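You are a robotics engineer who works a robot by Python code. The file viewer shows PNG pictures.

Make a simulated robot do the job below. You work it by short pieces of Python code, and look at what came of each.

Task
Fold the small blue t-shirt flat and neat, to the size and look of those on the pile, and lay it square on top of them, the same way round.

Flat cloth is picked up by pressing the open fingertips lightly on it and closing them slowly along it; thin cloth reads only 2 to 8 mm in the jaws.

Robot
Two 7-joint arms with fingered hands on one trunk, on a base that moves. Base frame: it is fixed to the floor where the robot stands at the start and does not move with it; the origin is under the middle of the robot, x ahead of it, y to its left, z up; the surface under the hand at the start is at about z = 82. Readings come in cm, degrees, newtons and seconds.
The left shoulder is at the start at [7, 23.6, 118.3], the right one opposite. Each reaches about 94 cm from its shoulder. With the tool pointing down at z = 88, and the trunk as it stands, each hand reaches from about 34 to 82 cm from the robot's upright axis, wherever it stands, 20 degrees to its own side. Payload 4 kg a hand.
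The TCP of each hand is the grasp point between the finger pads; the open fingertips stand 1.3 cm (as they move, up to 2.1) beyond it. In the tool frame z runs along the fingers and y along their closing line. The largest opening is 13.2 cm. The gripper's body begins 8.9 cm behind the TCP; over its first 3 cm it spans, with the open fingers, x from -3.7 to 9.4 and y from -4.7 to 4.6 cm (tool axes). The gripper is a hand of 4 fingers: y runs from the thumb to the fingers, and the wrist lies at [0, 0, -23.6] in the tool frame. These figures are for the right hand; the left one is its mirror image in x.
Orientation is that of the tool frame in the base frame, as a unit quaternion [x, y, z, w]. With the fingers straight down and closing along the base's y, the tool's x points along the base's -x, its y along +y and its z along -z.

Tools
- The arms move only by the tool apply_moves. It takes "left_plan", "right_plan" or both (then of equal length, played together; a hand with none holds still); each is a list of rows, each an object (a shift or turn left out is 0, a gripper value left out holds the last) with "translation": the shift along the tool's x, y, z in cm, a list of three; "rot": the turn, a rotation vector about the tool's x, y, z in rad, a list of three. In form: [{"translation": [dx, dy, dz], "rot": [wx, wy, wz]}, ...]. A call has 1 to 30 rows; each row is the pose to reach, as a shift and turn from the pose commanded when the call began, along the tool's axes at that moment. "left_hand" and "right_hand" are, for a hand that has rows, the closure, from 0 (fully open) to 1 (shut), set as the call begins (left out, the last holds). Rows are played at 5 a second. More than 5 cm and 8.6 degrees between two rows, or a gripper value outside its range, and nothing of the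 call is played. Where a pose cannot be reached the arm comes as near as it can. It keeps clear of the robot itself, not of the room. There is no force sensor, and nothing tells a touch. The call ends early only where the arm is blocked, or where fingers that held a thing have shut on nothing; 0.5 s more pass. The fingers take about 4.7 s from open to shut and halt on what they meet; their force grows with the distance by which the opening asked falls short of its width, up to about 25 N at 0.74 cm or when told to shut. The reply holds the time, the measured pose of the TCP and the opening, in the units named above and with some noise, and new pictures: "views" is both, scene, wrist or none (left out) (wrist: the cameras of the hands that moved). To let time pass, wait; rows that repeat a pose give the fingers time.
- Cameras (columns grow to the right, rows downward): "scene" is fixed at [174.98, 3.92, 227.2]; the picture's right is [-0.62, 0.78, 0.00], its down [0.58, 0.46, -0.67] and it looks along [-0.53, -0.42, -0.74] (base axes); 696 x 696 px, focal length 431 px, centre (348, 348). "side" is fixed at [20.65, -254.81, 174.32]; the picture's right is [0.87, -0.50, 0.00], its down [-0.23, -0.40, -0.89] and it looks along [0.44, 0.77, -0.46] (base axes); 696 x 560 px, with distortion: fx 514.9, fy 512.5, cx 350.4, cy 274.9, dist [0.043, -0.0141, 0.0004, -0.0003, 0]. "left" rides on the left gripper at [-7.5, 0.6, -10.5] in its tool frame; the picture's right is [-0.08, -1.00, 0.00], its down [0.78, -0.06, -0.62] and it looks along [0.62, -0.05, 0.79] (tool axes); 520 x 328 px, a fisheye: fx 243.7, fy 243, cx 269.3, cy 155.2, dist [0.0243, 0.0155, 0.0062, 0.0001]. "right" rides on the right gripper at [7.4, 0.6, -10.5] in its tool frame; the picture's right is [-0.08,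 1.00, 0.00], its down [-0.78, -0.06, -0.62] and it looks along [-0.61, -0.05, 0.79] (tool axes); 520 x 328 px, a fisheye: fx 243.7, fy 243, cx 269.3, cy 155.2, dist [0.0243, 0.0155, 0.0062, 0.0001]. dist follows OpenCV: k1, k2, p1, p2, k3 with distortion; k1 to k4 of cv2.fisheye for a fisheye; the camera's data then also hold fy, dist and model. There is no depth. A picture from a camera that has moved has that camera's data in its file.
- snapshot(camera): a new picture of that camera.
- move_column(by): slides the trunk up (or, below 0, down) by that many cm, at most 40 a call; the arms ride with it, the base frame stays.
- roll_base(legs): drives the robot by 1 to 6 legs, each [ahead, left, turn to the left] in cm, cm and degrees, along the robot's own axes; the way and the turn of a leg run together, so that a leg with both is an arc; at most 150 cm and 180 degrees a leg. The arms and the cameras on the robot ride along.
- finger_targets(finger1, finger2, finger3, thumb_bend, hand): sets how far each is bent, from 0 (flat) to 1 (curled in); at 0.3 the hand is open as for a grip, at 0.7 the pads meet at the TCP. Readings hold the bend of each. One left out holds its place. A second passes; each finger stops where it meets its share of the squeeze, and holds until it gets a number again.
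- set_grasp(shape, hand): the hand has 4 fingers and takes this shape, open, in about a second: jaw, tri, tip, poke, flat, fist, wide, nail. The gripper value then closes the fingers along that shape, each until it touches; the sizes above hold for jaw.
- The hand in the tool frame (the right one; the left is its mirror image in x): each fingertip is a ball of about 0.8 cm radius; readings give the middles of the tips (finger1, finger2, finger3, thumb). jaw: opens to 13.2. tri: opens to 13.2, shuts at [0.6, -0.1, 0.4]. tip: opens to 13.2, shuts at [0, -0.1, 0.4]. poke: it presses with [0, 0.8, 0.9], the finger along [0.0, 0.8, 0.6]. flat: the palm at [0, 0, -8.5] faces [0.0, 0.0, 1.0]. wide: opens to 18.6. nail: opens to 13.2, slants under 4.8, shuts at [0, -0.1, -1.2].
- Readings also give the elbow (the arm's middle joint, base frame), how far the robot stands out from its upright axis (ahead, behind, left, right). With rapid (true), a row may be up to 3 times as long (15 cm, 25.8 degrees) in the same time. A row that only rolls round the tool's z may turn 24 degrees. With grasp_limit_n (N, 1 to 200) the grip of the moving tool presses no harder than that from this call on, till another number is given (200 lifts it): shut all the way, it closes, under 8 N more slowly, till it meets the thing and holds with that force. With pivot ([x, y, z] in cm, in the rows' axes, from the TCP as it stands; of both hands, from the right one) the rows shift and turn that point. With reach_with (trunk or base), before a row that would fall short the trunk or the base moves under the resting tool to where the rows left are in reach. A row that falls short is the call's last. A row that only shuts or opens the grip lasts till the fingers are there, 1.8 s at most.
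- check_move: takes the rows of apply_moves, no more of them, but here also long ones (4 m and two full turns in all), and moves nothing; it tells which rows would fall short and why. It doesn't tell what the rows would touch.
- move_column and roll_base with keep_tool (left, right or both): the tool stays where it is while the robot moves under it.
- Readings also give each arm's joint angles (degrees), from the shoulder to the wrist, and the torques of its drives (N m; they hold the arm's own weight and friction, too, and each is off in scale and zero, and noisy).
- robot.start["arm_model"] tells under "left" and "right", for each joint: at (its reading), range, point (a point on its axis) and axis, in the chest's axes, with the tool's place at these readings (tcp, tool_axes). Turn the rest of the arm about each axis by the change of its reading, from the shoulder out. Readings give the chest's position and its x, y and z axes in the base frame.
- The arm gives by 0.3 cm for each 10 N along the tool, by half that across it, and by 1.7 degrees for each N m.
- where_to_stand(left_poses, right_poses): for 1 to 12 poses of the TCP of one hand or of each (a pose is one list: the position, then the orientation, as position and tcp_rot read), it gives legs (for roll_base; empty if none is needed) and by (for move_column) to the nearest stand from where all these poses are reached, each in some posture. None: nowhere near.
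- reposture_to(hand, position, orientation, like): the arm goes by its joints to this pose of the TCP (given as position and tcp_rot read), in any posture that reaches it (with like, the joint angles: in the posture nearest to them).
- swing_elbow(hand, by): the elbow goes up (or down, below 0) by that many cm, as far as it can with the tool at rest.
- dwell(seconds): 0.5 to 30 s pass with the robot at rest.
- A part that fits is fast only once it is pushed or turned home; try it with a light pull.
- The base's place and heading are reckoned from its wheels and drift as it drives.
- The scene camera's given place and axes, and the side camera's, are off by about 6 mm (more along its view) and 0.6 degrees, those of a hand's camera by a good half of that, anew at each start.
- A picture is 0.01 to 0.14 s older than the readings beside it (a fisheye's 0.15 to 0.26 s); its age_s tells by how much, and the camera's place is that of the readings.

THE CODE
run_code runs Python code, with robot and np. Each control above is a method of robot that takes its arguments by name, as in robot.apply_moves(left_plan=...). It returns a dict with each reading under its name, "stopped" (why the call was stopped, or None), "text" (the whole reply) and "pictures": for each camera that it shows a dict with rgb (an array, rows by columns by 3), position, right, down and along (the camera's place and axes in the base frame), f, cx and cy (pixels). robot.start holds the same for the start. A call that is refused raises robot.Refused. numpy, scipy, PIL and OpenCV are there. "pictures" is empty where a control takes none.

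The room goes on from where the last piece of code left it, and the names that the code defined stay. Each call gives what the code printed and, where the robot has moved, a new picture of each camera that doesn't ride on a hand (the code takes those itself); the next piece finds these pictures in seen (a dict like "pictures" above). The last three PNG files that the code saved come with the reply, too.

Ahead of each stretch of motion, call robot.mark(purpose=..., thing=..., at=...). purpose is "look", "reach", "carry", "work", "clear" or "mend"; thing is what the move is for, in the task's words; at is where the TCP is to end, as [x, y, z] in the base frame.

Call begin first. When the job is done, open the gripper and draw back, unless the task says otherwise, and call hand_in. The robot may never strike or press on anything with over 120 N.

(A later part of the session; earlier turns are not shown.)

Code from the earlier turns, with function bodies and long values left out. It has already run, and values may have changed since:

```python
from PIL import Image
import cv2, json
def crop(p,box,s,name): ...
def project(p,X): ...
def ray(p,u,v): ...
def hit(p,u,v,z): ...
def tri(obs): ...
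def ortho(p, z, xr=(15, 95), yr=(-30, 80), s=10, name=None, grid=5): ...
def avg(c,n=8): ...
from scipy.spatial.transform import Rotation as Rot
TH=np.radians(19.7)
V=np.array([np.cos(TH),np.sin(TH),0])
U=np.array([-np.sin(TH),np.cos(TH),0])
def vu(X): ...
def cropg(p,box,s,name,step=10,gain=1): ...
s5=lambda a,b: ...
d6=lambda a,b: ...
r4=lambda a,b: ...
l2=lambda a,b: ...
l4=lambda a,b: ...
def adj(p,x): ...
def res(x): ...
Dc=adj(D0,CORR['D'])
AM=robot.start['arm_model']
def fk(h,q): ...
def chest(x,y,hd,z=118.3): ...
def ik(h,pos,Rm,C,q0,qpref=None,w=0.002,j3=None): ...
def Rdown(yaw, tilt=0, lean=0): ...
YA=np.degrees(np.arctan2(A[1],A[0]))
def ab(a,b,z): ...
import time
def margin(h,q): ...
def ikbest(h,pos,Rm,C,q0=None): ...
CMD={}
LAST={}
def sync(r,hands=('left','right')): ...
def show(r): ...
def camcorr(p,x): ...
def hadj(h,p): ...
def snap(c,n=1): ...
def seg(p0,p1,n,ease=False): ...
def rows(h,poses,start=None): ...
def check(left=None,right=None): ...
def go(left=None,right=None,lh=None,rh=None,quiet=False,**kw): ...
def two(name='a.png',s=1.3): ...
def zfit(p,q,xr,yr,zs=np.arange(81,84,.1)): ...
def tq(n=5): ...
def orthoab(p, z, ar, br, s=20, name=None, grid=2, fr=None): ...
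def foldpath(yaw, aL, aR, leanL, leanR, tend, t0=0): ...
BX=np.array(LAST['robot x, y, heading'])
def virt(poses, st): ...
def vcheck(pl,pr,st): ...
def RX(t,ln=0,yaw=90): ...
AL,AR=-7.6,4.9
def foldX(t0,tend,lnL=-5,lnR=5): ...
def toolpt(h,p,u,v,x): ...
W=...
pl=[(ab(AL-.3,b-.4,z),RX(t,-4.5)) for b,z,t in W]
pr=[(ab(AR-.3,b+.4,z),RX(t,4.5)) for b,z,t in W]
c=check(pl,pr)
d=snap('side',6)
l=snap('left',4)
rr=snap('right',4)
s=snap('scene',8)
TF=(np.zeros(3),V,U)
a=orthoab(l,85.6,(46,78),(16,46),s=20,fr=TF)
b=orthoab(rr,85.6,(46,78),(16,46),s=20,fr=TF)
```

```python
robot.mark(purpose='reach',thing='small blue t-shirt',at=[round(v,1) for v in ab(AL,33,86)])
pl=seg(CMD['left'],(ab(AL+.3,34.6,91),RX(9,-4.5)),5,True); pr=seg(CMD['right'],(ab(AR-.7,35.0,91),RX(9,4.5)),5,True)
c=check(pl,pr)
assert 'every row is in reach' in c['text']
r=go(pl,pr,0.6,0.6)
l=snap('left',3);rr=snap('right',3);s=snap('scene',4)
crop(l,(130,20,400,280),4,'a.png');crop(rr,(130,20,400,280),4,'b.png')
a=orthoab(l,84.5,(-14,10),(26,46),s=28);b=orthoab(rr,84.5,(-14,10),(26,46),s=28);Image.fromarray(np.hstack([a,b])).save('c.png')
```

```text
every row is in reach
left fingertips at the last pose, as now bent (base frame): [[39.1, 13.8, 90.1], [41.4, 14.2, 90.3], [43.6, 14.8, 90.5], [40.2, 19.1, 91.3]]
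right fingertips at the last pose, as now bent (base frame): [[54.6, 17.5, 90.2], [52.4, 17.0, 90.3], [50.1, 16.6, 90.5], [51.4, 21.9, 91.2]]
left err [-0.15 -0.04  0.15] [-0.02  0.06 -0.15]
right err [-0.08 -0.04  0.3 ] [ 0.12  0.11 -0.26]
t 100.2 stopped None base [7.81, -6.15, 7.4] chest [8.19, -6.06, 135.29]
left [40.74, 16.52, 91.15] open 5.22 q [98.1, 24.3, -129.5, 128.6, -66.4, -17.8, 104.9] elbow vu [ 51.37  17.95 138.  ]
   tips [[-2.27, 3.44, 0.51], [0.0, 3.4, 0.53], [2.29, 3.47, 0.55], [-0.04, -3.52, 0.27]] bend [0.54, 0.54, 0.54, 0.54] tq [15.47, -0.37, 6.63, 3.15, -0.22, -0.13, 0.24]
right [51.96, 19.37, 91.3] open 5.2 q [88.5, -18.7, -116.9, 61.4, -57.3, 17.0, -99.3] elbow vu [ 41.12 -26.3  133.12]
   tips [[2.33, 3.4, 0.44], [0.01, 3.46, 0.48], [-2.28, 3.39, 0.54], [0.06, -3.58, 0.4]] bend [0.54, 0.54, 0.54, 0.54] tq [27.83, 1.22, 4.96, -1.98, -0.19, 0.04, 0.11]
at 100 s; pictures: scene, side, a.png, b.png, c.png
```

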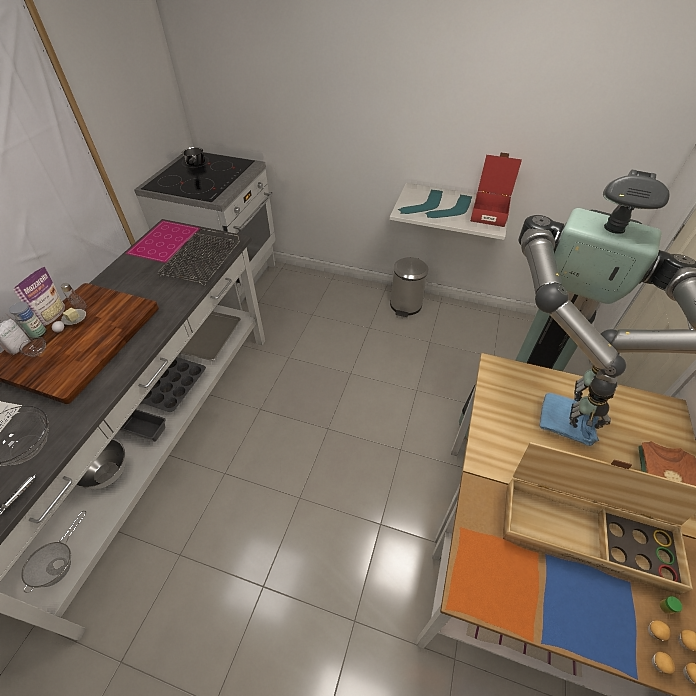

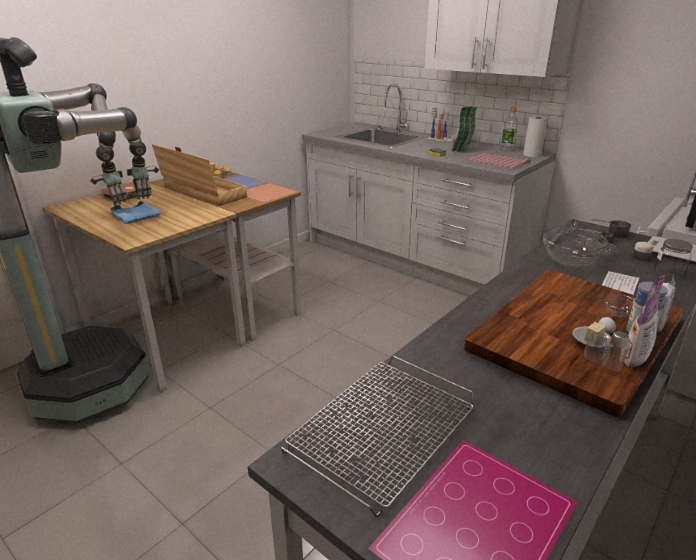

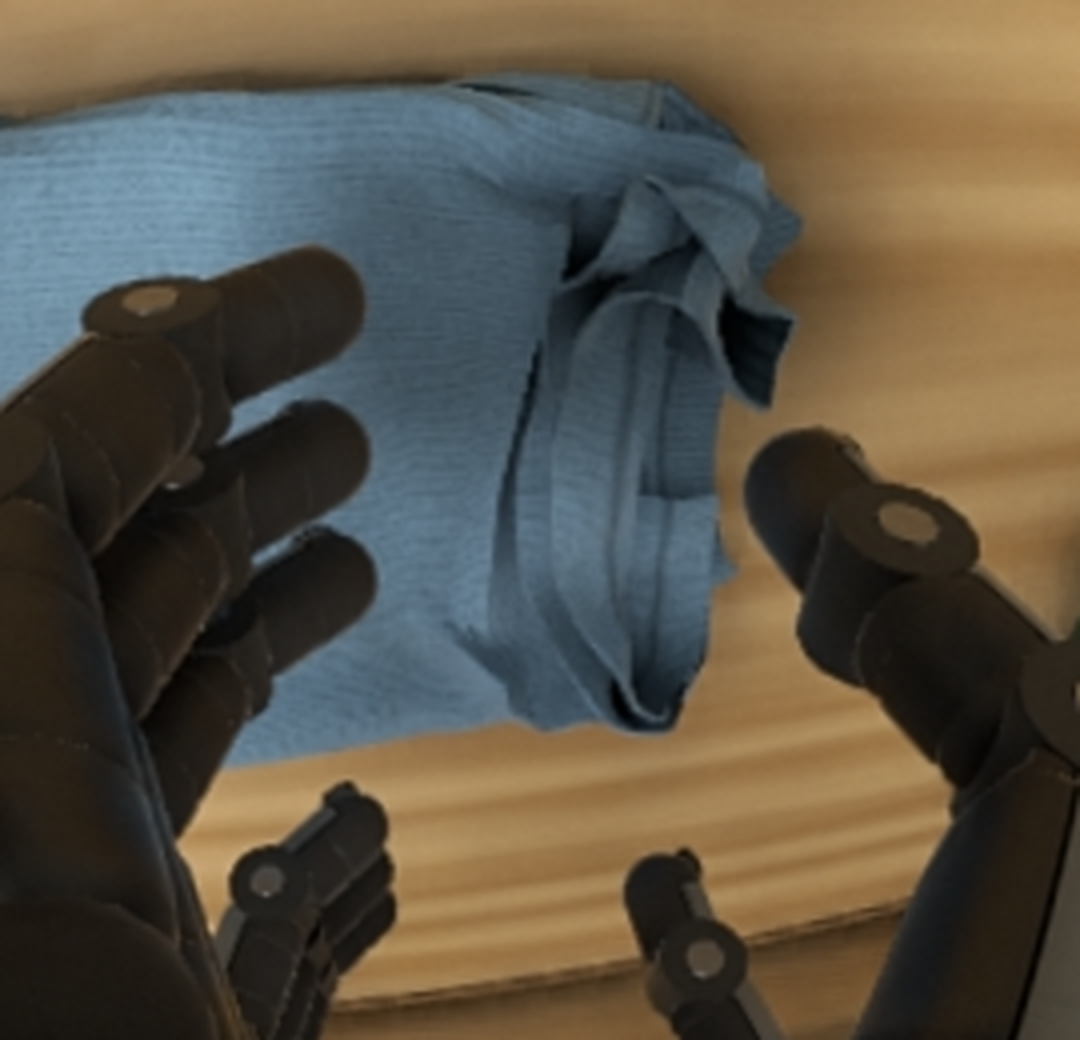

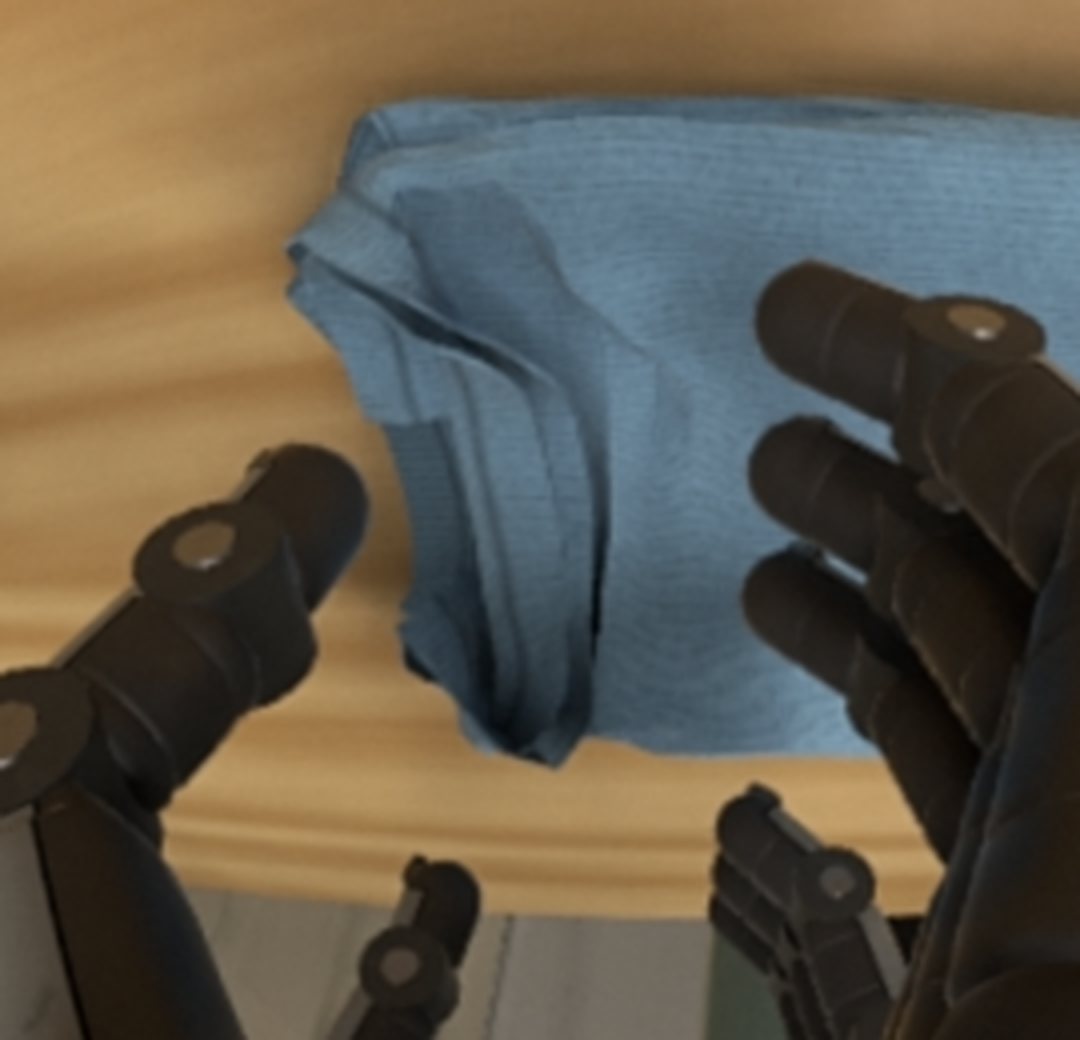

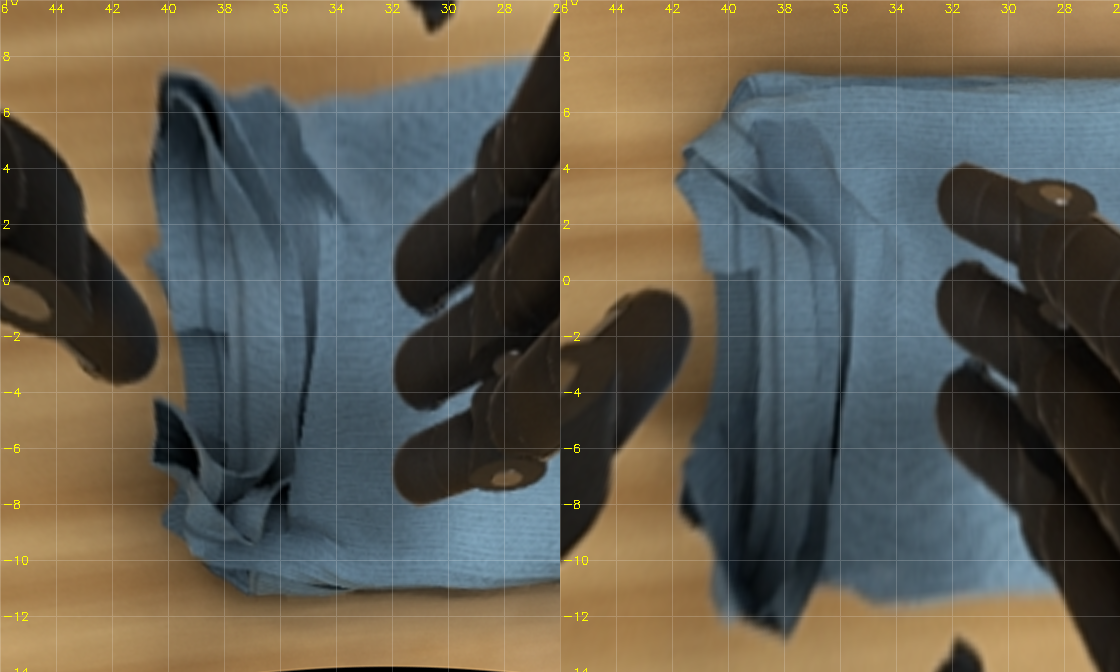

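```python
robot.mark(purpose='work',thing='small blue t-shirt',at=[round(v,1) for v in ab(-6.9,42.5,86)])
W=[(34.4,90.3,15),(34.1,89,22),(33.9,87.8,29),(34.0,86.8,34),(34.6,86.15,35),(35.6,86.0,35),(36.8,85.9,35),(38,85.85,35),(39.2,85.8,35),(40.4,85.75,35),(41.5,85.7,35),(42.4,85.7,35),(43,86.4,35),(42.8,88.5,33),(41,91,28),(38,92.5,21),(36,93,16)]
pl=[(ab(-6.9,b-.4,z+.1),RX(t,-5.5)) for b,z,t in W]
pr=[(ab(3.7,b+.5,z-.05),RX(t,5.5)) for b,z,t in W]
c=check(pl,pr)
assert 'every row is in reach' in c['text']
r=go(pl,pr,0.76,0.76)
l=snap('left',3);rr=snap('right',3);s=snap('scene',4)
crop(l,(60,20,400,280),3.5,'a.png');crop(rr,(130,20,470,280),3.5,'b.png')
d=snap('side',6);cropg(d,(90,175,200,245),10,'c.png')
```

```text
every row is in reach
left fingertips at the last pose, as now bent (base frame): [[39.5, 14.0, 91.6], [41.8, 14.5, 91.8], [44.0, 15.0, 92.1], [40.2, 20.9, 93.9]]
right fingertips at the last pose, as now bent (base frame): [[53.9, 18.1, 91.5], [51.7, 17.6, 91.8], [49.4, 17.2, 92.0], [50.4, 24.2, 93.8]]
left err [-0.12 -0.04  0.21] [-0.04  0.05 -0.13]
right err [-0.06  0.01  0.3 ] [ 0.02 -0.27  0.09]
t 104.1 stopped None base [7.81, -6.15, 7.4] chest [8.18, -6.11, 135.26]
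left [40.95, 17.58, 93.31] open 3.27 q [102.5, 17.2, -131.0, 128.7, -70.2, -11.9, 112.1] elbow vu [ 51.33  13.7  140.59]
   tips [[-2.26, 2.29, 0.53], [-0.03, 2.39, 0.59], [2.33, 2.34, 0.5], [0.0, -2.52, 0.35]] bend [0.6, 0.6, 0.6, 0.6] tq [15.48, 0.65, 6.4, 2.11, -0.35, 0.06, 0.15]
right [51.17, 20.78, 93.25] open 3.29 q [88.5, -13.5, -112.5, 67.6, -53.7, 14.8, -98.7] elbow vu [ 41.65 -29.36 133.18]
   tips [[2.27, 2.37, 0.48], [0.0, 2.39, 0.57], [-2.27, 2.42, 0.55], [-0.04, -2.61, 0.28]] bend [0.6, 0.6, 0.61, 0.6] tq [26.93, 0.53, 5.21, -1.88, 0.05, 0.18, 0.07]
at 104 s; pictures: scene, side, a.png, b.png, c.png
```

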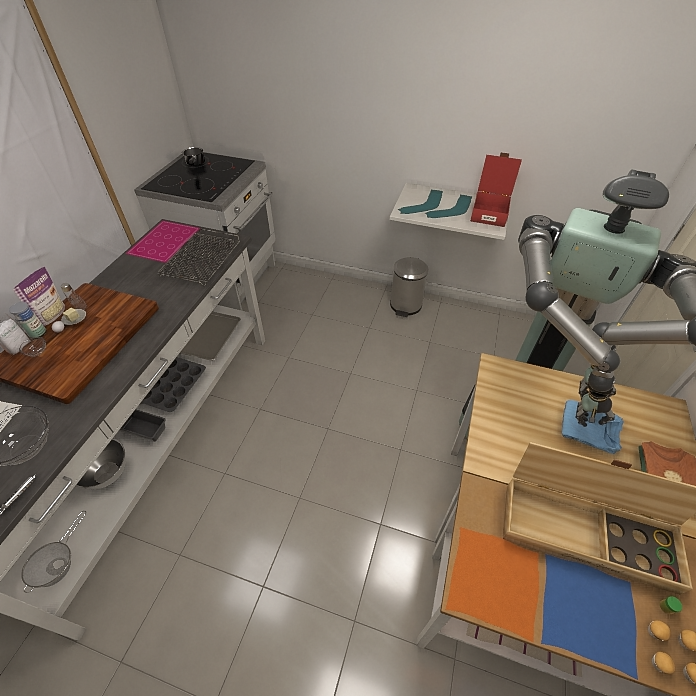

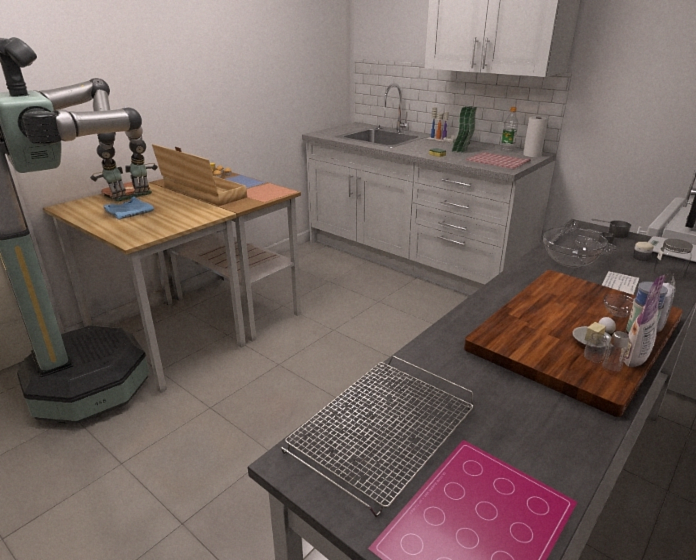

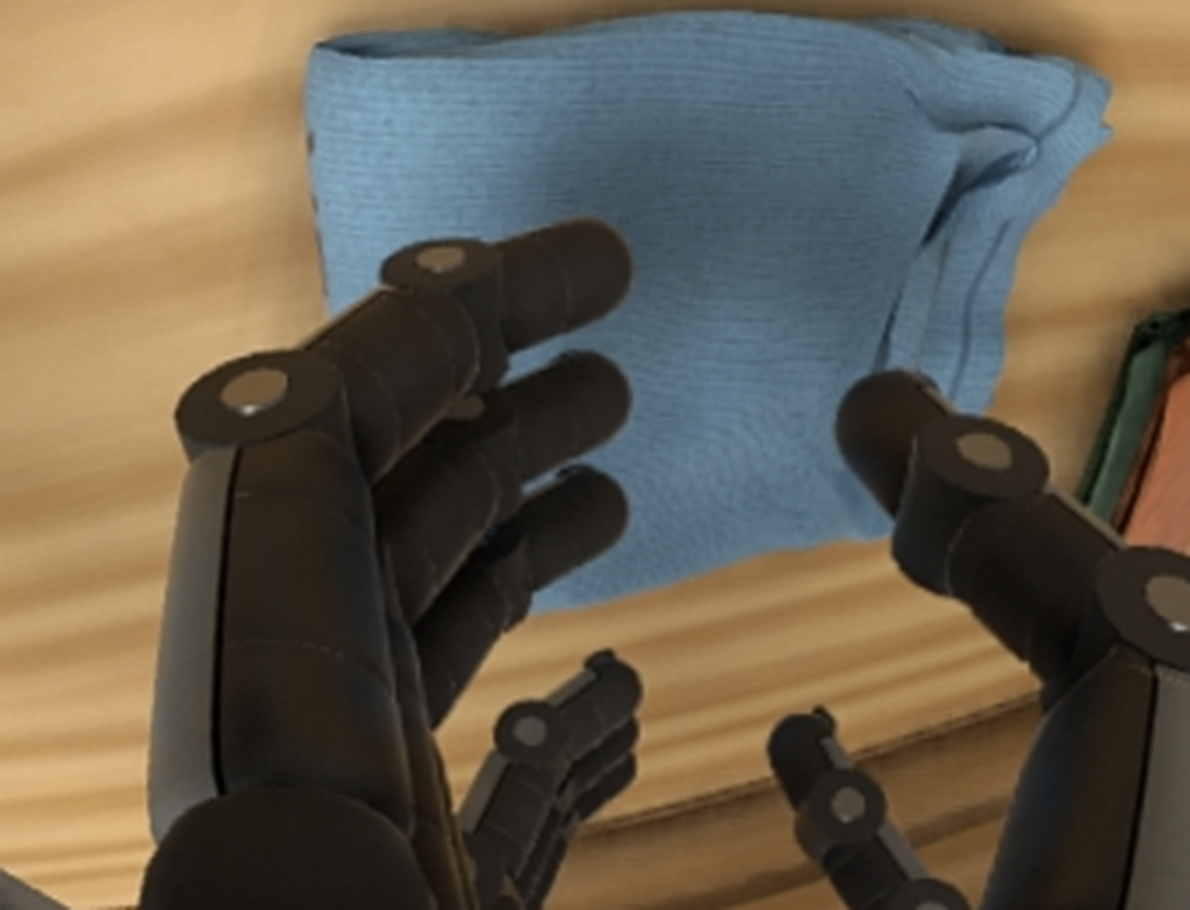

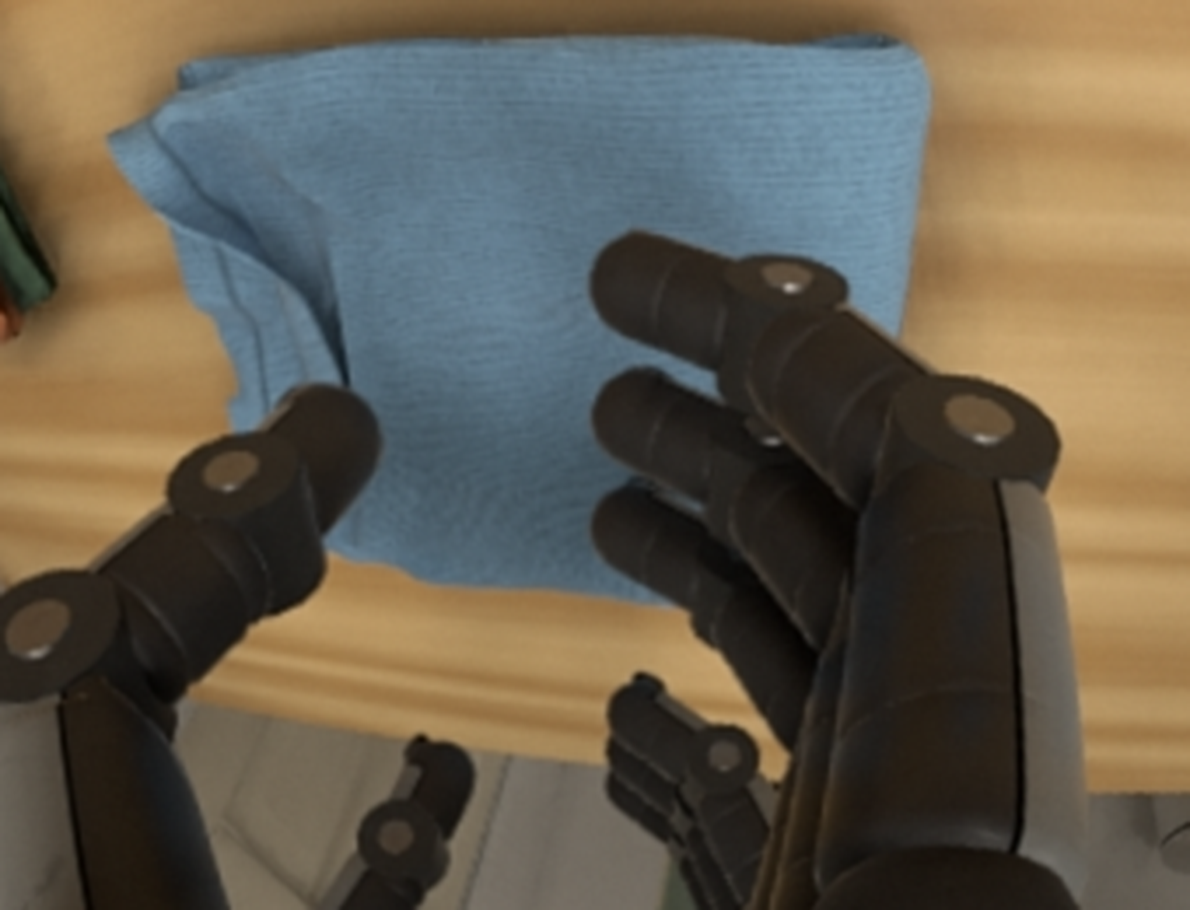

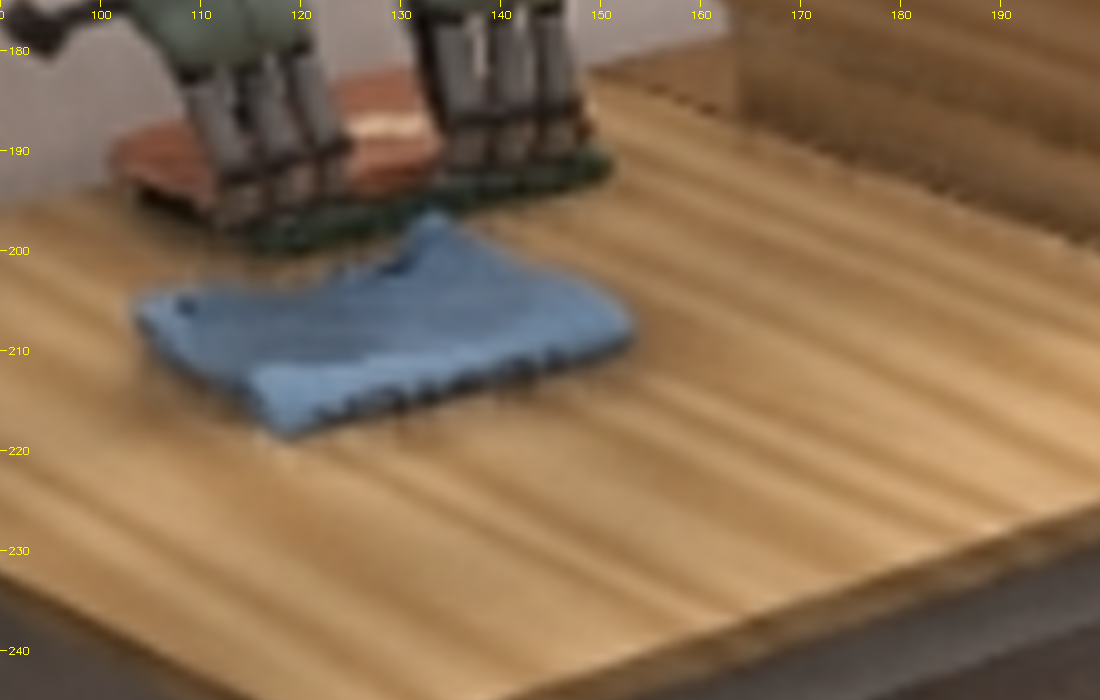

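```python
a=orthoab(l,84,(-14,10),(26,54),s=22);b=orthoab(rr,84,(-14,10),(26,54),s=22);Image.fromarray(np.hstack([a,b])).save('a.png')
orthoab(s,84,(-16,12),(24,58),s=24,name='b.png');
l=snap('left',5);rr=snap('right',5)
a=Image.fromarray(l['rgb']).crop((290,15,390,185)).resize((600,1020),Image.LANCZOS);b=Image.fromarray(rr['rgb']).crop((150,25,250,195)).resize((600,1020),Image.LANCZOS)
Image.fromarray(np.hstack([a,b])).save('c.png')
```

```text
at 104 s; pictures: a.png, b.png, c.png
```

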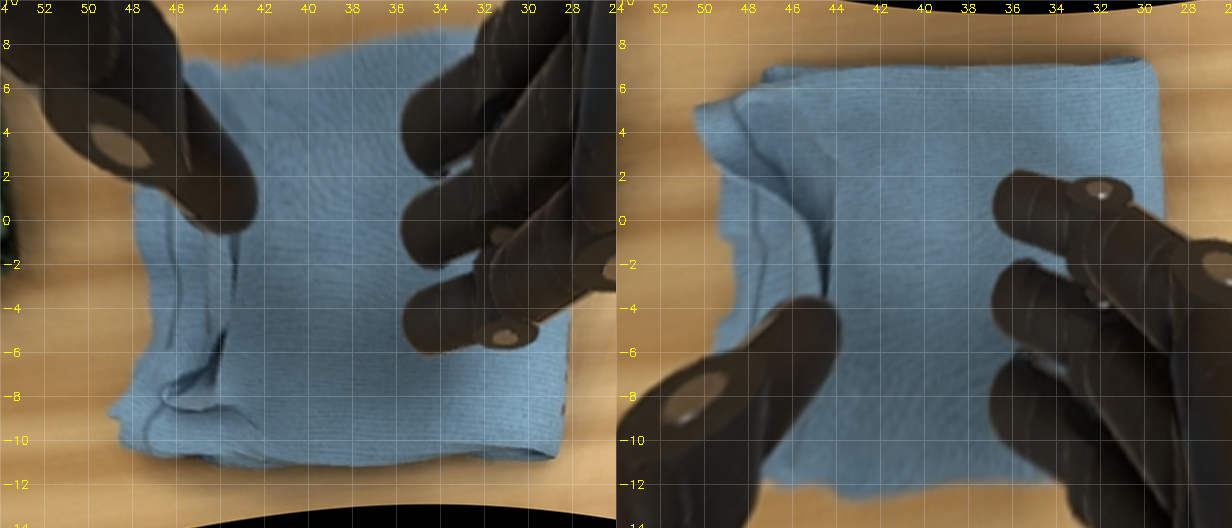

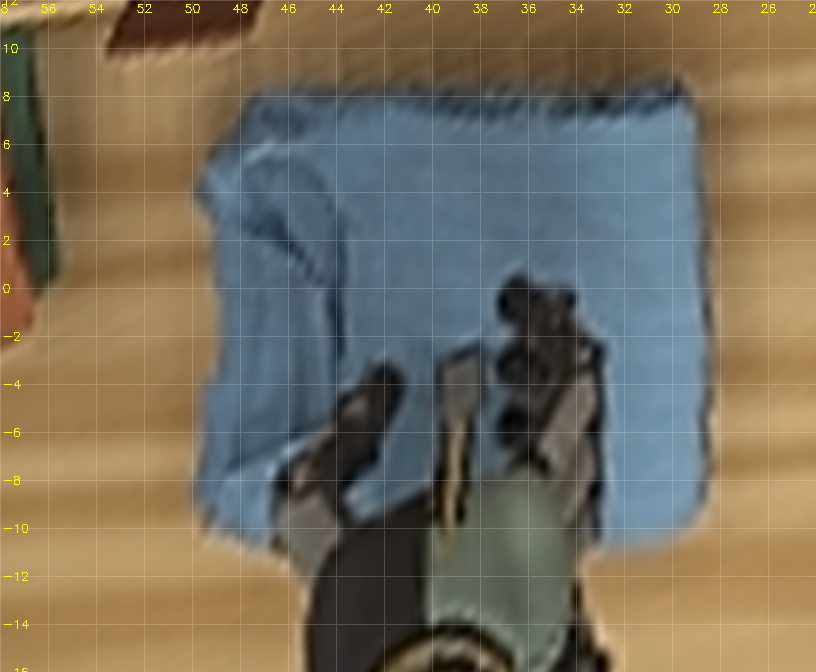

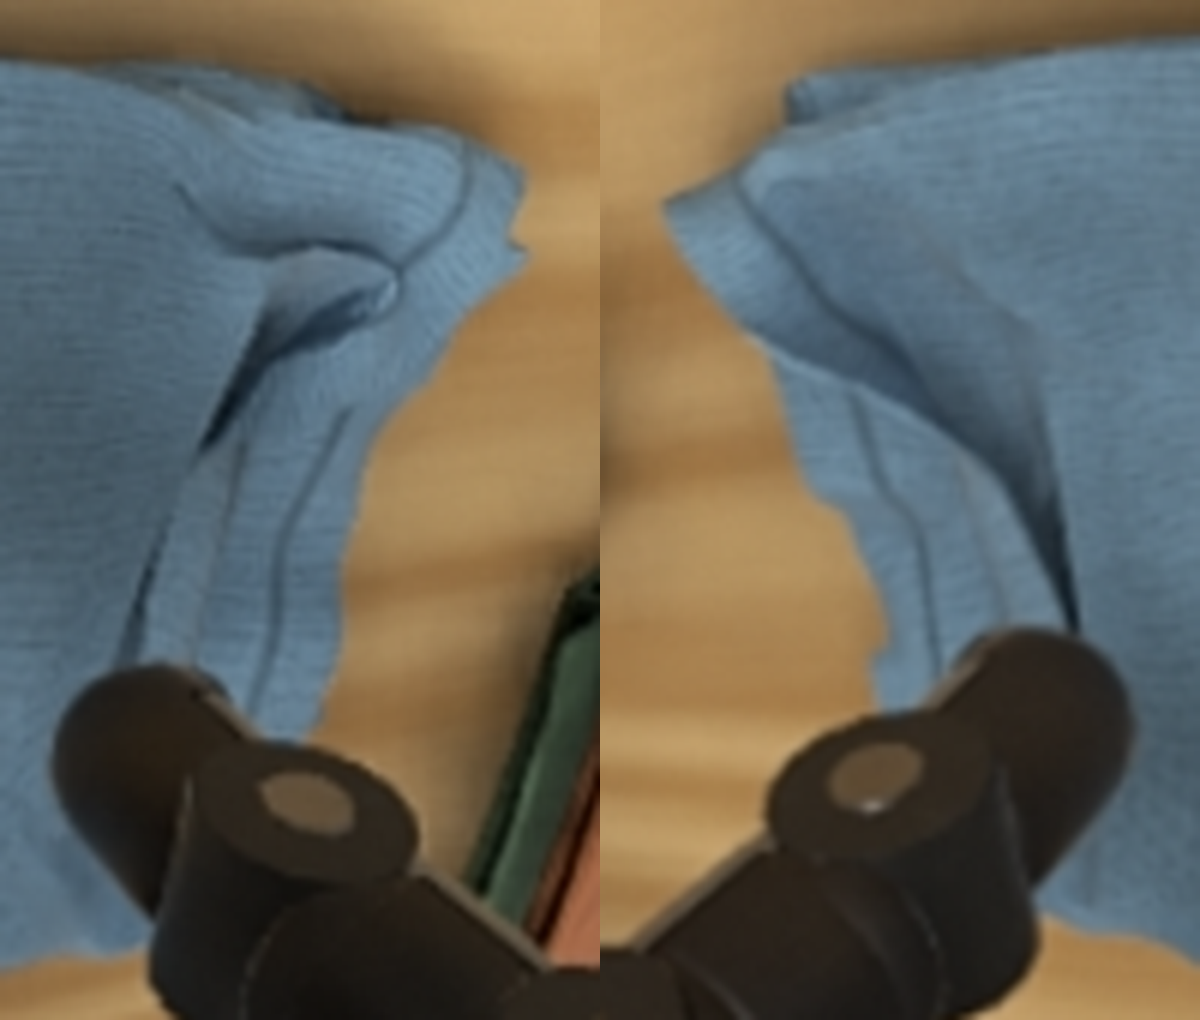

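```python
def W3(v,u,z): return v*V+u*U+np.array([0,0,z])
YV=np.degrees(TH)
def chest2(x,y,hd,z):
    R=Rot.from_euler('z',hd,degrees=True).as_matrix(); return R,np.array([x,y,z])+R@[0.4,0,0]
qn=np.array(LAST['left_joint angles'])
C=chest2(*BX,135.26); p,_,pts=fk('left',qn); print('model check',C[0]@p+C[1],LAST['left_position'],C[0]@pts[3]+C[1],LAST['left_elbow'])
print('lengths',np.linalg.norm(pts[3]-pts[1]),np.linalg.norm(pts[5]-pts[3]))
K=[('pick',ab(-1.8,31.3,85),Rdown(YA+90,35)),('up',ab(-1.8,46,107),Rdown(YA+85,30)),('mid',W3(51,22,108),Rdown(YV+35,20)),('top',W3(51,31,107.5),Rdown(YV,10)),('half',W3(60,31,98),Rdown(YV,5)),('end',W3(69,31,89.5),Rdown(YV,0))]
for st in [(BX[0],BX[1],BX[2],135.3),(3,-12,0,135.3),(4,-10,-10,135.3),(4,-10,-10,128)]:
    C=chest2(*st); print('stand',st,vu([st[0],st[1],0])[:2],'shoulder',vu(C[0]@np.array(AM['left']['point'][1])+C[1]))
    for nm,p,R in K:
        out=[]
        for j3 in(-112,-127,-144):
            q0=qn.copy(); q0[6]=100 if nm in('pick','up') else 0
            q,e,pts=ik('left',p,R,C,q0,j3=j3,w=1e-4)
            out.append(f"e{e:.1f} u{vu(pts[3])[1]:.0f} q4 {q[3]:.0f} q5 {q[4]:.0f}")
        print('  ',nm,' | '.join(out))
```

```text
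model check [40.98 17.57 93.57] [40.95, 17.58, 93.31] [ 43.98  30.34 140.73] [43.71, 30.2, 140.59]
lengths 34.88193884355687 31.708770848583534
stand (np.float64(7.81), np.float64(-6.15), np.float64(7.4), 135.3) [ 5.28 -8.42] shoulder [ 17.19  13.05 135.35]
   pick e7.4 u11 q4 88 q5 -84 | e1.6 u3 q4 87 q5 -84 | e0.0 u-3 q4 88 q5 -70
   up e9.1 u24 q4 136 q5 -84 | e1.9 u21 q4 130 q5 -84 | e0.0 u16 q4 130 q5 -68
   mid e5.0 u45 q4 139 q5 -84 | e3.3 u43 q4 139 q5 -84 | e0.0 u42 q4 143 q5 -83
   top e3.6 u47 q4 126 q5 -84 | e4.8 u47 q4 123 q5 -84 | e5.1 u46 q4 121 q5 -84
   half e0.0 u44 q4 102 q5 -73 | e0.0 u44 q4 102 q5 -70 | e0.0 u43 q4 103 q5 -65
   end e0.0 u36 q4 67 q5 -65 | e0.0 u35 q4 69 q5 -58 | e0.0 u34 q4 72 q5 -48
stand (3, -12, 0, 135.3) [ -1.22 -12.31] shoulder [ 13.35   7.45 135.35]
   pick e5.9 u9 q4 87 q5 -84 | e0.9 u2 q4 87 q5 -84 | e0.0 u-3 q4 89 q5 -71
   up e12.1 u32 q4 120 q5 -84 | e7.2 u24 q4 120 q5 -84 | e0.0 u20 q4 124 q5 -83
   mid e4.9 u41 q4 129 q5 -84 | e5.5 u39 q4 127 q5 -84 | e4.7 u37 q4 126 q5 -84
   top e4.7 u42 q4 111 q5 -84 | e6.8 u41 q4 106 q5 -84 | e8.1 u39 q4 99 q5 -84
   half e0.0 u38 q4 87 q5 -73 | e0.0 u38 q4 87 q5 -72 | e0.0 u38 q4 88 q5 -69
   end e0.0 u26 q4 42 q5 -65 | e0.0 u26 q4 46 q5 -58 | e0.0 u26 q4 51 q5 -48
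stand (4, -10, -10, 135.3) [  0.39 -10.76] shoulder [ 18.18   6.17 135.35]
   pick e5.9 u8 q4 96 q5 -84 | e0.8 u1 q4 97 q5 -84 | e0.0 u-4 q4 99 q5 -71
   up e17.8 u12 q4 144 q5 -84 | e11.9 u25 q4 123 q5 -84 | e4.1 u17 q4 133 q5 -84
   mid e7.3 u40 q4 138 q5 -84 | e10.0 u39 q4 135 q5 -84 | e12.3 u35 q4 128 q5 -84
   top e8.5 u40 q4 118 q5 -84 | e12.8 u39 q4 112 q5 -84 | e16.3 u36 q4 94 q5 -84
   half e0.0 u39 q4 95 q5 -79 | e1.1 u38 q4 92 q5 -84 | e3.6 u37 q4 85 q5 -84
   end e0.0 u31 q4 61 q5 -62 | e0.0 u30 q4 63 q5 -59 | e0.0 u30 q4 64 q5 -53
stand (4, -10, -10, 128) [  0.39 -10.76] shoulder [ 18.18   6.17 128.05]
   pick e8.7 u12 q4 108 q5 -84 | e2.5 u3 q4 108 q5 -84 | e0.0 u-3 q4 110 q5 -72
   up e17.8 u9 q4 144 q5 -84 | e11.9 u12 q4 144 q5 -84 | e5.6 u16 q4 140 q5 -84
   mid e13.2 u40 q4 140 q5 -84 | e16.1 u39 q4 137 q5 -84 | e16.0 u22 q4 144 q5 -84
   top e14.5 u40 q4 119 q5 -84 | e18.7 u39 q4 111 q5 -84 | e20.9 u34 q4 82 q5 -84
   half e4.8 u39 q4 95 q5 -84 | e6.9 u37 q4 87 q5 -84 | e7.9 u35 q4 78 q5 -84
   end e0.0 u32 q4 65 q5 -75 | e0.0 u32 q4 66 q5 -73 | e0.0 u32 q4 67 q5 -69
at 104 s; pictures: none, as the robot has not moved
```

```python
m=AM['left']; AX=[np.array(a)/np.linalg.norm(a) for a in m['axis']]; PTS=[np.array(p) for p in m['point']]; RG=np.array(m['range'])
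def rod(a,t):
    K=np.array([[0,-a[2],a[1]],[a[2],0,-a[0]],[-a[1],a[0],0]]); return np.eye(3)+np.sin(t)*K+(1-np.cos(t))*K@K
def fkJ(q):
    R=np.eye(3);t=np.zeros(3);ps=[];ax=[]
    for i in range(7):
        ps.append(R@PTS[i]+t);ax.append(R@AX[i]);Ri=rod(AX[i],np.radians(q[i]-m['at'][i]));t=t+R@(PTS[i]-Ri@PTS[i]);R=R@Ri
    p=R@np.array(m['tcp'])+t;ps=np.array(ps);ax=np.array(ax)
    return p,R@np.array(m['tool_axes']).T,ps,np.vstack([np.cross(ax,p-ps).T,30*ax.T])
def solve(p,Rt,q,it=25,center=0.0):
    q=q.copy()
    for k in range(it):
        a,b,ps,J=fkJ(q);e=np.r_[p-a,30*Rot.from_matrix(Rt@b.T).as_rotvec()]
        if np.linalg.norm(e)<.02: return q,ps,J,True
        dq=J.T@np.linalg.solve(J@J.T+1.0*np.eye(6),e); q+=np.degrees(dq)*min(1,.4/np.abs(dq).max())
    return q,ps,J,np.linalg.norm(e)<.3
def swing(pos,Rm,C,q0):
    Rc,tc=C;p=Rc.T@(pos-tc);Rt=Rc.T@Rm
    q,ps,J,ok=solve(p,Rt,q0,60)
    if not ok: return []
    out=[]
    for sg in(1,-1):
        qq=q.copy();JJ=J;pp=ps;prev=None
        for k in range(14):
            mg=np.minimum(qq-RG[:,0],RG[:,1]-qq).min()
            if mg>0 and qq[2]<-85: out.append((vu(Rc@pp[3]+tc)[1],mg,qq.copy()))
            n=np.linalg.svd(JJ)[2][-1]
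            n=n*(sg*np.sign(n[0]+1e-9) if prev is None else np.sign(n@prev));prev=n
            qq,pp,JJ,ok=solve(p,Rt,qq+6*n,5)
            if not ok: break
    return out
def stand(v,u,psi,z): X=W3(v,u,0); return (X[0],X[1],YV+psi,z)
def evalst(st,K):
    C=chest2(*st); row=[]
    for nm,p,R in K:
        o=swing(p,R,C,np.array([100,45,-122,100,-65,0,100 if nm in('pick','up') else -20.]))
        if not o: row.append(f'{nm}: --'); continue
        b=max(o,key=lambda x:x[1]); row.append(f"{nm}: u {min(x[0] for x in o):.0f}..{max(x[0] for x in o):.0f} mg{b[1]:.0f}")
    return ' | '.join(row)
K=[('pick',ab(-1.8,31.3,85),Rdown(YA+90,30)),('up',ab(-1.8,46,106),Rdown(YA+80,15)),('top0',W3(51,31,107),Rdown(YV,0)),('top20',W3(51,31,107),Rdown(YV,20)),('half',W3(60,31,98),Rdown(YV,5)),('end',W3(68.5,31,89.5),Rdown(YV,0)),('end15',W3(68.5,31,89.5),Rdown(YV,15))]
t0=time.time()
for v,u,psi,z in [(2.5,-15,-20,140),(2.5,-15,-20,146),(2.5,-15,-10,140),(2.5,-15,0,140),(0,-18,-20,143),(5,-11,0,138),(5,-11,15,138),(2.5,-15,15,138),(2.5,-15,30,138),(-5,-15,0,138)]:
    print((v,u,psi,z),evalst(stand(v,u,psi,z),K))
print(time.time()-t0)
```

```text
Traceback (most recent call last):
  File "code55", line 44, in <module>
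    print((v,u,psi,z),evalst(stand(v,u,psi,z),K))
                      ~~~~~~^^^^^^^^^^^^^^^^^^^^
  File "code55", line 37, in evalst
    o=swing(p,R,C,np.array([100,45,-122,100,-65,0,100 if nm in('pick','up') else -20.]))
  File "code55", line 20, in swing
    q,ps,J,ok=solve(p,Rt,q0,60)
              ~~~~~^^^^^^^^^^^^
  File "code55", line 16, in solve
    dq=J.T@np.linalg.solve(J@J.T+1.0*np.eye(6),e); q+=np.degrees(dq)*min(1,.4/np.abs(dq).max())
                                                   ^^^^^^^^^^^^^^^^^^^^^^^^^^^^^^^^^^^^^^^^^^^^
numpy._core._exceptions._UFuncOutputCastingError: Cannot cast ufunc 'add' output from dtype('float64') to dtype('int64') with casting rule 'same_kind'
at 104 s; pictures: none, as the robot has not moved
```

```python
_solve=solve
def solve(p,Rt,q,it=25): return _solve(p,Rt,np.array(q,float),it)
t0=time.time()
for v,u,psi,z in [(2.5,-15,-20,140),(2.5,-15,-20,146),(2.5,-15,-10,140),(2.5,-15,0,140),(0,-18,-20,143),(5,-11,0,138),(5,-11,15,138),(2.5,-15,15,138),(2.5,-15,30,138),(-5,-15,0,138)]:
    print((v,u,psi,z),evalst(stand(v,u,psi,z),K))
print(time.time()-t0)
```

```text
(2.5, -15, -20, 140) pick: u -3..4 mg11 | up: u 29..30 mg4 | top0: -- | top20: u 38..39 mg22 | half: u 37..37 mg19 | end: u 26..27 mg29 | end15: u 32..33 mg43
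(2.5, -15, -20, 146) pick: u -3..4 mg13 | up: u 28..30 mg9 | top0: u 39..39 mg13 | top20: u 36..40 mg26 | half: u 35..36 mg31 | end: u 23..24 mg33 | end15: u 29..31 mg49
(2.5, -15, -10, 140) pick: u -1..4 mg10 | up: u 26..29 mg9 | top0: u 40..40 mg1 | top20: u 41..42 mg21 | half: u 36..37 mg23 | end: u 22..25 mg26 | end15: u 31..33 mg39
(2.5, -15, 0, 140) pick: u -1..4 mg9 | up: u 22..29 mg13 | top0: u 38..40 mg12 | top20: u 43..43 mg20 | half: u 33..36 mg24 | end: u 17..20 mg3 | end15: u 29..31 mg37
(0, -18, -20, 143) pick: u -3..5 mg12 | up: u 27..28 mg5 | top0: u 35..35 mg6 | top20: u 34..37 mg31 | half: u 32..32 mg26 | end: u 14..19 mg19 | end15: u 26..28 mg46
(5, -11, 0, 138) pick: u -0..5 mg9 | up: u 22..30 mg14 | top0: u 43..44 mg10 | top20: u 47..47 mg15 | half: u 38..41 mg23 | end: u 28..29 mg23 | end15: u 34..38 mg36
(5, -11, 15, 138) pick: -- | up: u 17..28 mg18 | top0: u 37..42 mg17 | top20: u 44..47 mg25 | half: u 34..38 mg23 | end: -- | end15: u 30..32 mg33
(2.5, -15, 15, 138) pick: u 2..3 mg1 | up: u 17..27 mg18 | top0: u 34..38 mg17 | top20: u 40..43 mg26 | half: u 29..32 mg24 | end: -- | end15: u 17..24 mg24
(2.5, -15, 30, 138) pick: -- | up: u 12..23 mg17 | top0: u 28..32 mg18 | top20: u 34..40 mg29 | half: u 17..23 mg12 | end: -- | end15: --
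(-5, -15, 0, 138) pick: u -1..3 mg9 | up: u 20..26 mg14 | top0: u 34..36 mg14 | top20: u 40..41 mg22 | half: u 28..30 mg22 | end: -- | end15: u 17..22 mg12
1.6351361274719238
at 104 s; pictures: none, as the robot has not moved
```

```python
for nm,(a,b) in {'base1':(1080,216),'base2':(660,398),'base3':(450,478),'legFL':(594,434),'legNR':(566,740)}.items():
    print(nm,vu(hit(Dc,a/3.5,b/3.5+180,0)))
OCT=np.array([[28.3,-12],[28.3,12],[12.5,27.3],[-12.5,27.3],[-28.3,12],[-28.3,-12],[-12.5,-27.3],[12.5,-27.3]])
def legclear(v,u,psi):
    c,s_=np.cos(np.radians(psi)),np.sin(np.radians(psi)); d=np.array([27.6-v,-34.2-u]); q=np.array([c*d[0]+s_*d[1],-s_*d[0]+c*d[1]])
    return -cv2.pointPolygonTest(OCT.astype(np.float32),(float(q[0]),float(q[1])),True)
print('now',legclear(5.28,-8.42,-12.3))
def ev(st,K):
    C=chest2(*st); um=-99;mg=99
    for nm,p,R in K:
        o=swing(p,R,C,np.array([100,45,-122,100,-65,0,100 if nm in('pick','up') else -20.]))
        if not o: return None
        um=max(um,max(x[0] for x in o)); mg=min(mg,max(x[1] for x in o))
    return um,mg
KA=[('top',W3(51,31,107),Rdown(YV,8)),('half',W3(62,31,96),Rdown(YV,-2)),('pick',ab(-1.8,31.3,85),Rdown(YA+90,30)),('up',ab(-1.8,46,106),Rdown(YA+80,15))]
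KB=[('end',W3(69,31,89.5),Rdown(YV,-10)),('half',W3(62,31,96),Rdown(YV,-2))]
t0=time.time()
for nm,K,vs,us,ps_,zs in [('A',KA,(-10,-7,-4,-1),(-22,-19,-16),(-35,-25,-15),(138,144)),('B',KB,(-1,2,5),(-19,-16,-13,-10),(-45,-35,-25),(132,138,144))]:
    out=[]
    for v in vs:
      for u in us:
        for psi in ps_:
          if legclear(v,u,psi)<3: continue
          for z in zs:
            e=ev(stand(v,u,psi,z),K)
            if e and e[1]>4: out.append((round(e[0],1),round(e[1]),v,u,psi,z,round(legclear(v,u,psi),1)))
    print(nm); [print('  ',o) for o in [tuple(float(x) for x in o) for o in sorted(out)[:10]]]
print(time.time()-t0)
```

```text
base1 [214.72  43.45   0.  ]
base2 [96.33 41.98  0.  ]
base3 [54.44 44.91  0.  ]
legFL [80.12 39.27  0.  ]
legNR [ 28.42 -36.76   0.  ]
now 5.362463500384655
A
   (27.4, 4.0, -7.0, -22.0, -35.0, 144.0, 7.0)
   (27.9, 7.0, -4.0, -22.0, -35.0, 144.0, 4.6)
   (29.9, 5.0, -7.0, -22.0, -25.0, 144.0, 8.2)
   (32.3, 10.0, -4.0, -22.0, -15.0, 144.0, 5.4)
   (32.9, 6.0, -7.0, -19.0, -25.0, 144.0, 9.5)
   (33.6, 4.0, -4.0, -19.0, -25.0, 144.0, 6.8)
   (34.8, 9.0, -10.0, -16.0, -25.0, 144.0, 13.5)
   (35.2, 10.0, -4.0, -19.0, -15.0, 144.0, 6.2)
   (35.8, 8.0, -7.0, -16.0, -25.0, 144.0, 10.7)
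   (36.0, 10.0, -1.0, -19.0, -15.0, 144.0, 3.3)
B
   (25.6, 17.0, -1.0, -16.0, -45.0, 144.0, 4.8)
   (26.7, 22.0, -1.0, -16.0, -45.0, 138.0, 4.8)
   (27.2, 17.0, -1.0, -16.0, -45.0, 132.0, 4.8)
   (27.6, 5.0, -1.0, -16.0, -35.0, 144.0, 5.6)
   (28.8, 23.0, -1.0, -13.0, -45.0, 144.0, 6.9)
   (29.1, 9.0, -1.0, -16.0, -35.0, 138.0, 5.6)
   (29.7, 6.0, -1.0, -16.0, -35.0, 132.0, 5.6)
   (29.8, 19.0, 2.0, -16.0, -35.0, 144.0, 3.1)
   (29.8, 28.0, -1.0, -13.0, -45.0, 138.0, 6.9)
   (30.3, 14.0, -1.0, -13.0, -45.0, 132.0, 6.9)
6.211856842041016
at 104 s; pictures: none, as the robot has not moved
```

```python
K=[('pick',ab(-1.8,31.3,85),Rdown(YA+90,30)),('up',ab(-1.8,46,105),Rdown(YA+85,20)),('mid',W3(51,22,107),Rdown(YV+40,20)),('top',W3(51,31,107),Rdown(YV,15)),('t5',W3(53,31,105),Rdown(YV,8)),('half',W3(61,31,97),Rdown(YV,0)),('end',W3(69,31,89.5),Rdown(YV,-8))]
for v,u,psi,z in [(-1,-17,-35,144),(-1,-17,-35,146),(-1,-18,-32,145),(-2,-18,-38,145),(-1.5,-18,-42,146),(0,-16.5,-28,145),(0,-17,-25,143)]:
    print((v,u,psi,z),round(legclear(v,u,psi),1),evalst(stand(v,u,psi,z),K))
```

```text
(-1, -17, -35, 144) 5.0 pick: u -5..5 mg14 | up: -- | mid: u 31..33 mg16 | top: u 31..33 mg16 | t5: u 31..33 mg25 | half: u 27..28 mg34 | end: u 13..15 mg8
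(-1, -17, -35, 146) 5.0 pick: u -4..5 mg16 | up: -- | mid: u 31..33 mg18 | top: u 31..33 mg19 | t5: u 31..33 mg28 | half: u 26..28 mg38 | end: --
(-1, -18, -32, 145) 4.5 pick: u -5..5 mg15 | up: -- | mid: u 31..33 mg18 | top: u 31..33 mg21 | t5: u 31..33 mg30 | half: u 27..27 mg31 | end: --
(-2, -18, -38, 145) 5.0 pick: u -5..5 mg15 | up: u 25..25 mg2 | mid: u 29..31 mg20 | top: u 29..31 mg15 | t5: u 29..31 mg24 | half: u 24..26 mg40 | end: --
(-1.5, -18, -42, 146) 4.2 pick: u -6..5 mg18 | up: u 24..25 mg9 | mid: u 27..30 mg18 | top: u 28..29 mg12 | t5: u 27..30 mg21 | half: u 23..25 mg37 | end: --
(0, -16.5, -28, 145) 4.4 pick: u -4..5 mg13 | up: u 26..26 mg2 | mid: u 34..35 mg16 | top: u 34..36 mg25 | t5: u 34..36 mg34 | half: u 30..30 mg28 | end: u 14..15 mg1
(0, -17, -25, 143) 4.0 pick: u -3..5 mg13 | up: u 26..26 mg2 | mid: u 35..35 mg14 | top: u 35..36 mg27 | t5: u 35..36 mg27 | half: u 30..30 mg23 | end: --
at 104 s; pictures: none, as the robot has not moved
```

```python
PATH=[(ab(-1.8,28,92),Rdown(YA+90,20)),(ab(-1.8,30,84.2),Rdown(YA+90,20)),(ab(-1.8,33,95),Rdown(YA+90,25)),(ab(-1,38,104),Rdown(YA+85,20)),(W3(53,12,109),Rdown(YV+55,18)),(W3(52,23,109),Rdown(YV+20,16)),(W3(50.5,31,109),Rdown(YV,15)),(W3(53,31,105),Rdown(YV,8)),(W3(61,31,97),Rdown(YV,0)),(W3(69.5,31,89.5),Rdown(YV,-10)),(W3(73,31,90),Rdown(YV,0)),(W3(70,29,100),Rdown(YV,10))]
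for v,u,psi,z in [(-0.5,-16,-38,144),(0,-15.5,-38,143),(0.5,-15,-40,143),(0.5,-15,-36,142),(1,-14,-40,143)]:
    st=stand(v,u,psi,z)
    print((v,u,psi,z),round(legclear(v,u,psi),1),vcheck(PATH,None,(st[0],st[1],st[2],z-135.26)))
    print('    ',evalst(st,[(str(i),p,R) for i,(p,R) in enumerate(PATH)][5:]))
```

```text
(-0.5, -16, -38, 144) 5.0 left hand would fall short: row 5, 6, 7, 8, 9, 10 (row 5: joint 3, 5 at its end (1 is at the shoulder); short by 9.5 cm and 23.0 degree
     5: u 31..33 mg16 | 6: u 31..33 mg9 | 7: u 31..33 mg21 | 8: u 27..29 mg39 | 9: u 13..15 mg9 | 10: u 12..16 mg19 | 11: u 25..28 mg39
(0, -15.5, -38, 143) 5.0 left hand would fall short: row 4, 5, 6, 7, 8, 9, 10 (row 4: joint 3, 5 at its end (1 is at the shoulder); short by 0.7 cm and 0.0 degr
     5: u 32..34 mg15 | 6: u 31..33 mg8 | 7: u 31..34 mg20 | 8: u 28..30 mg38 | 9: u 12..15 mg14 | 10: u 12..17 mg25 | 11: u 26..29 mg37
(0.5, -15, -40, 143) 4.8 left hand would fall short: row 4, 5, 6, 7, 8, 9, 10 (row 4: joint 3, 5 at its end (1 is at the shoulder); short by 1.6 cm and 1.0 degr
     5: u 31..33 mg11 | 6: u 31..33 mg5 | 7: u 31..33 mg17 | 8: u 28..30 mg41 | 9: u 12..16 mg20 | 10: u 16..18 mg31 | 11: u 27..29 mg40
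(0.5, -15, -36, 142) 4.9 left hand would fall short: row 5, 6, 7, 8, 9, 10 (row 5: joint 3, 5 at its end (1 is at the shoulder); short by 9.3 cm and 22.0 degree
     5: u 33..35 mg15 | 6: u 33..34 mg9 | 7: u 33..35 mg20 | 8: u 30..31 mg34 | 9: u 13..16 mg15 | 10: u 14..19 mg28 | 11: u 28..30 mg33
(1, -14, -40, 143) 5.1 left hand would fall short: row 4, 5, 6, 7, 8, 9, 10 (row 4: joint 3, 5 at its end (1 is at the shoulder); short by 1.0 cm and 1.0 degr
     5: u 32..34 mg11 | 6: u 32..34 mg4 | 7: u 32..34 mg16 | 8: u 29..31 mg41 | 9: u 12..17 mg24 | 10: u 19..19 mg36 | 11: u 28..30 mg40
at 104 s; pictures: scene, side
```

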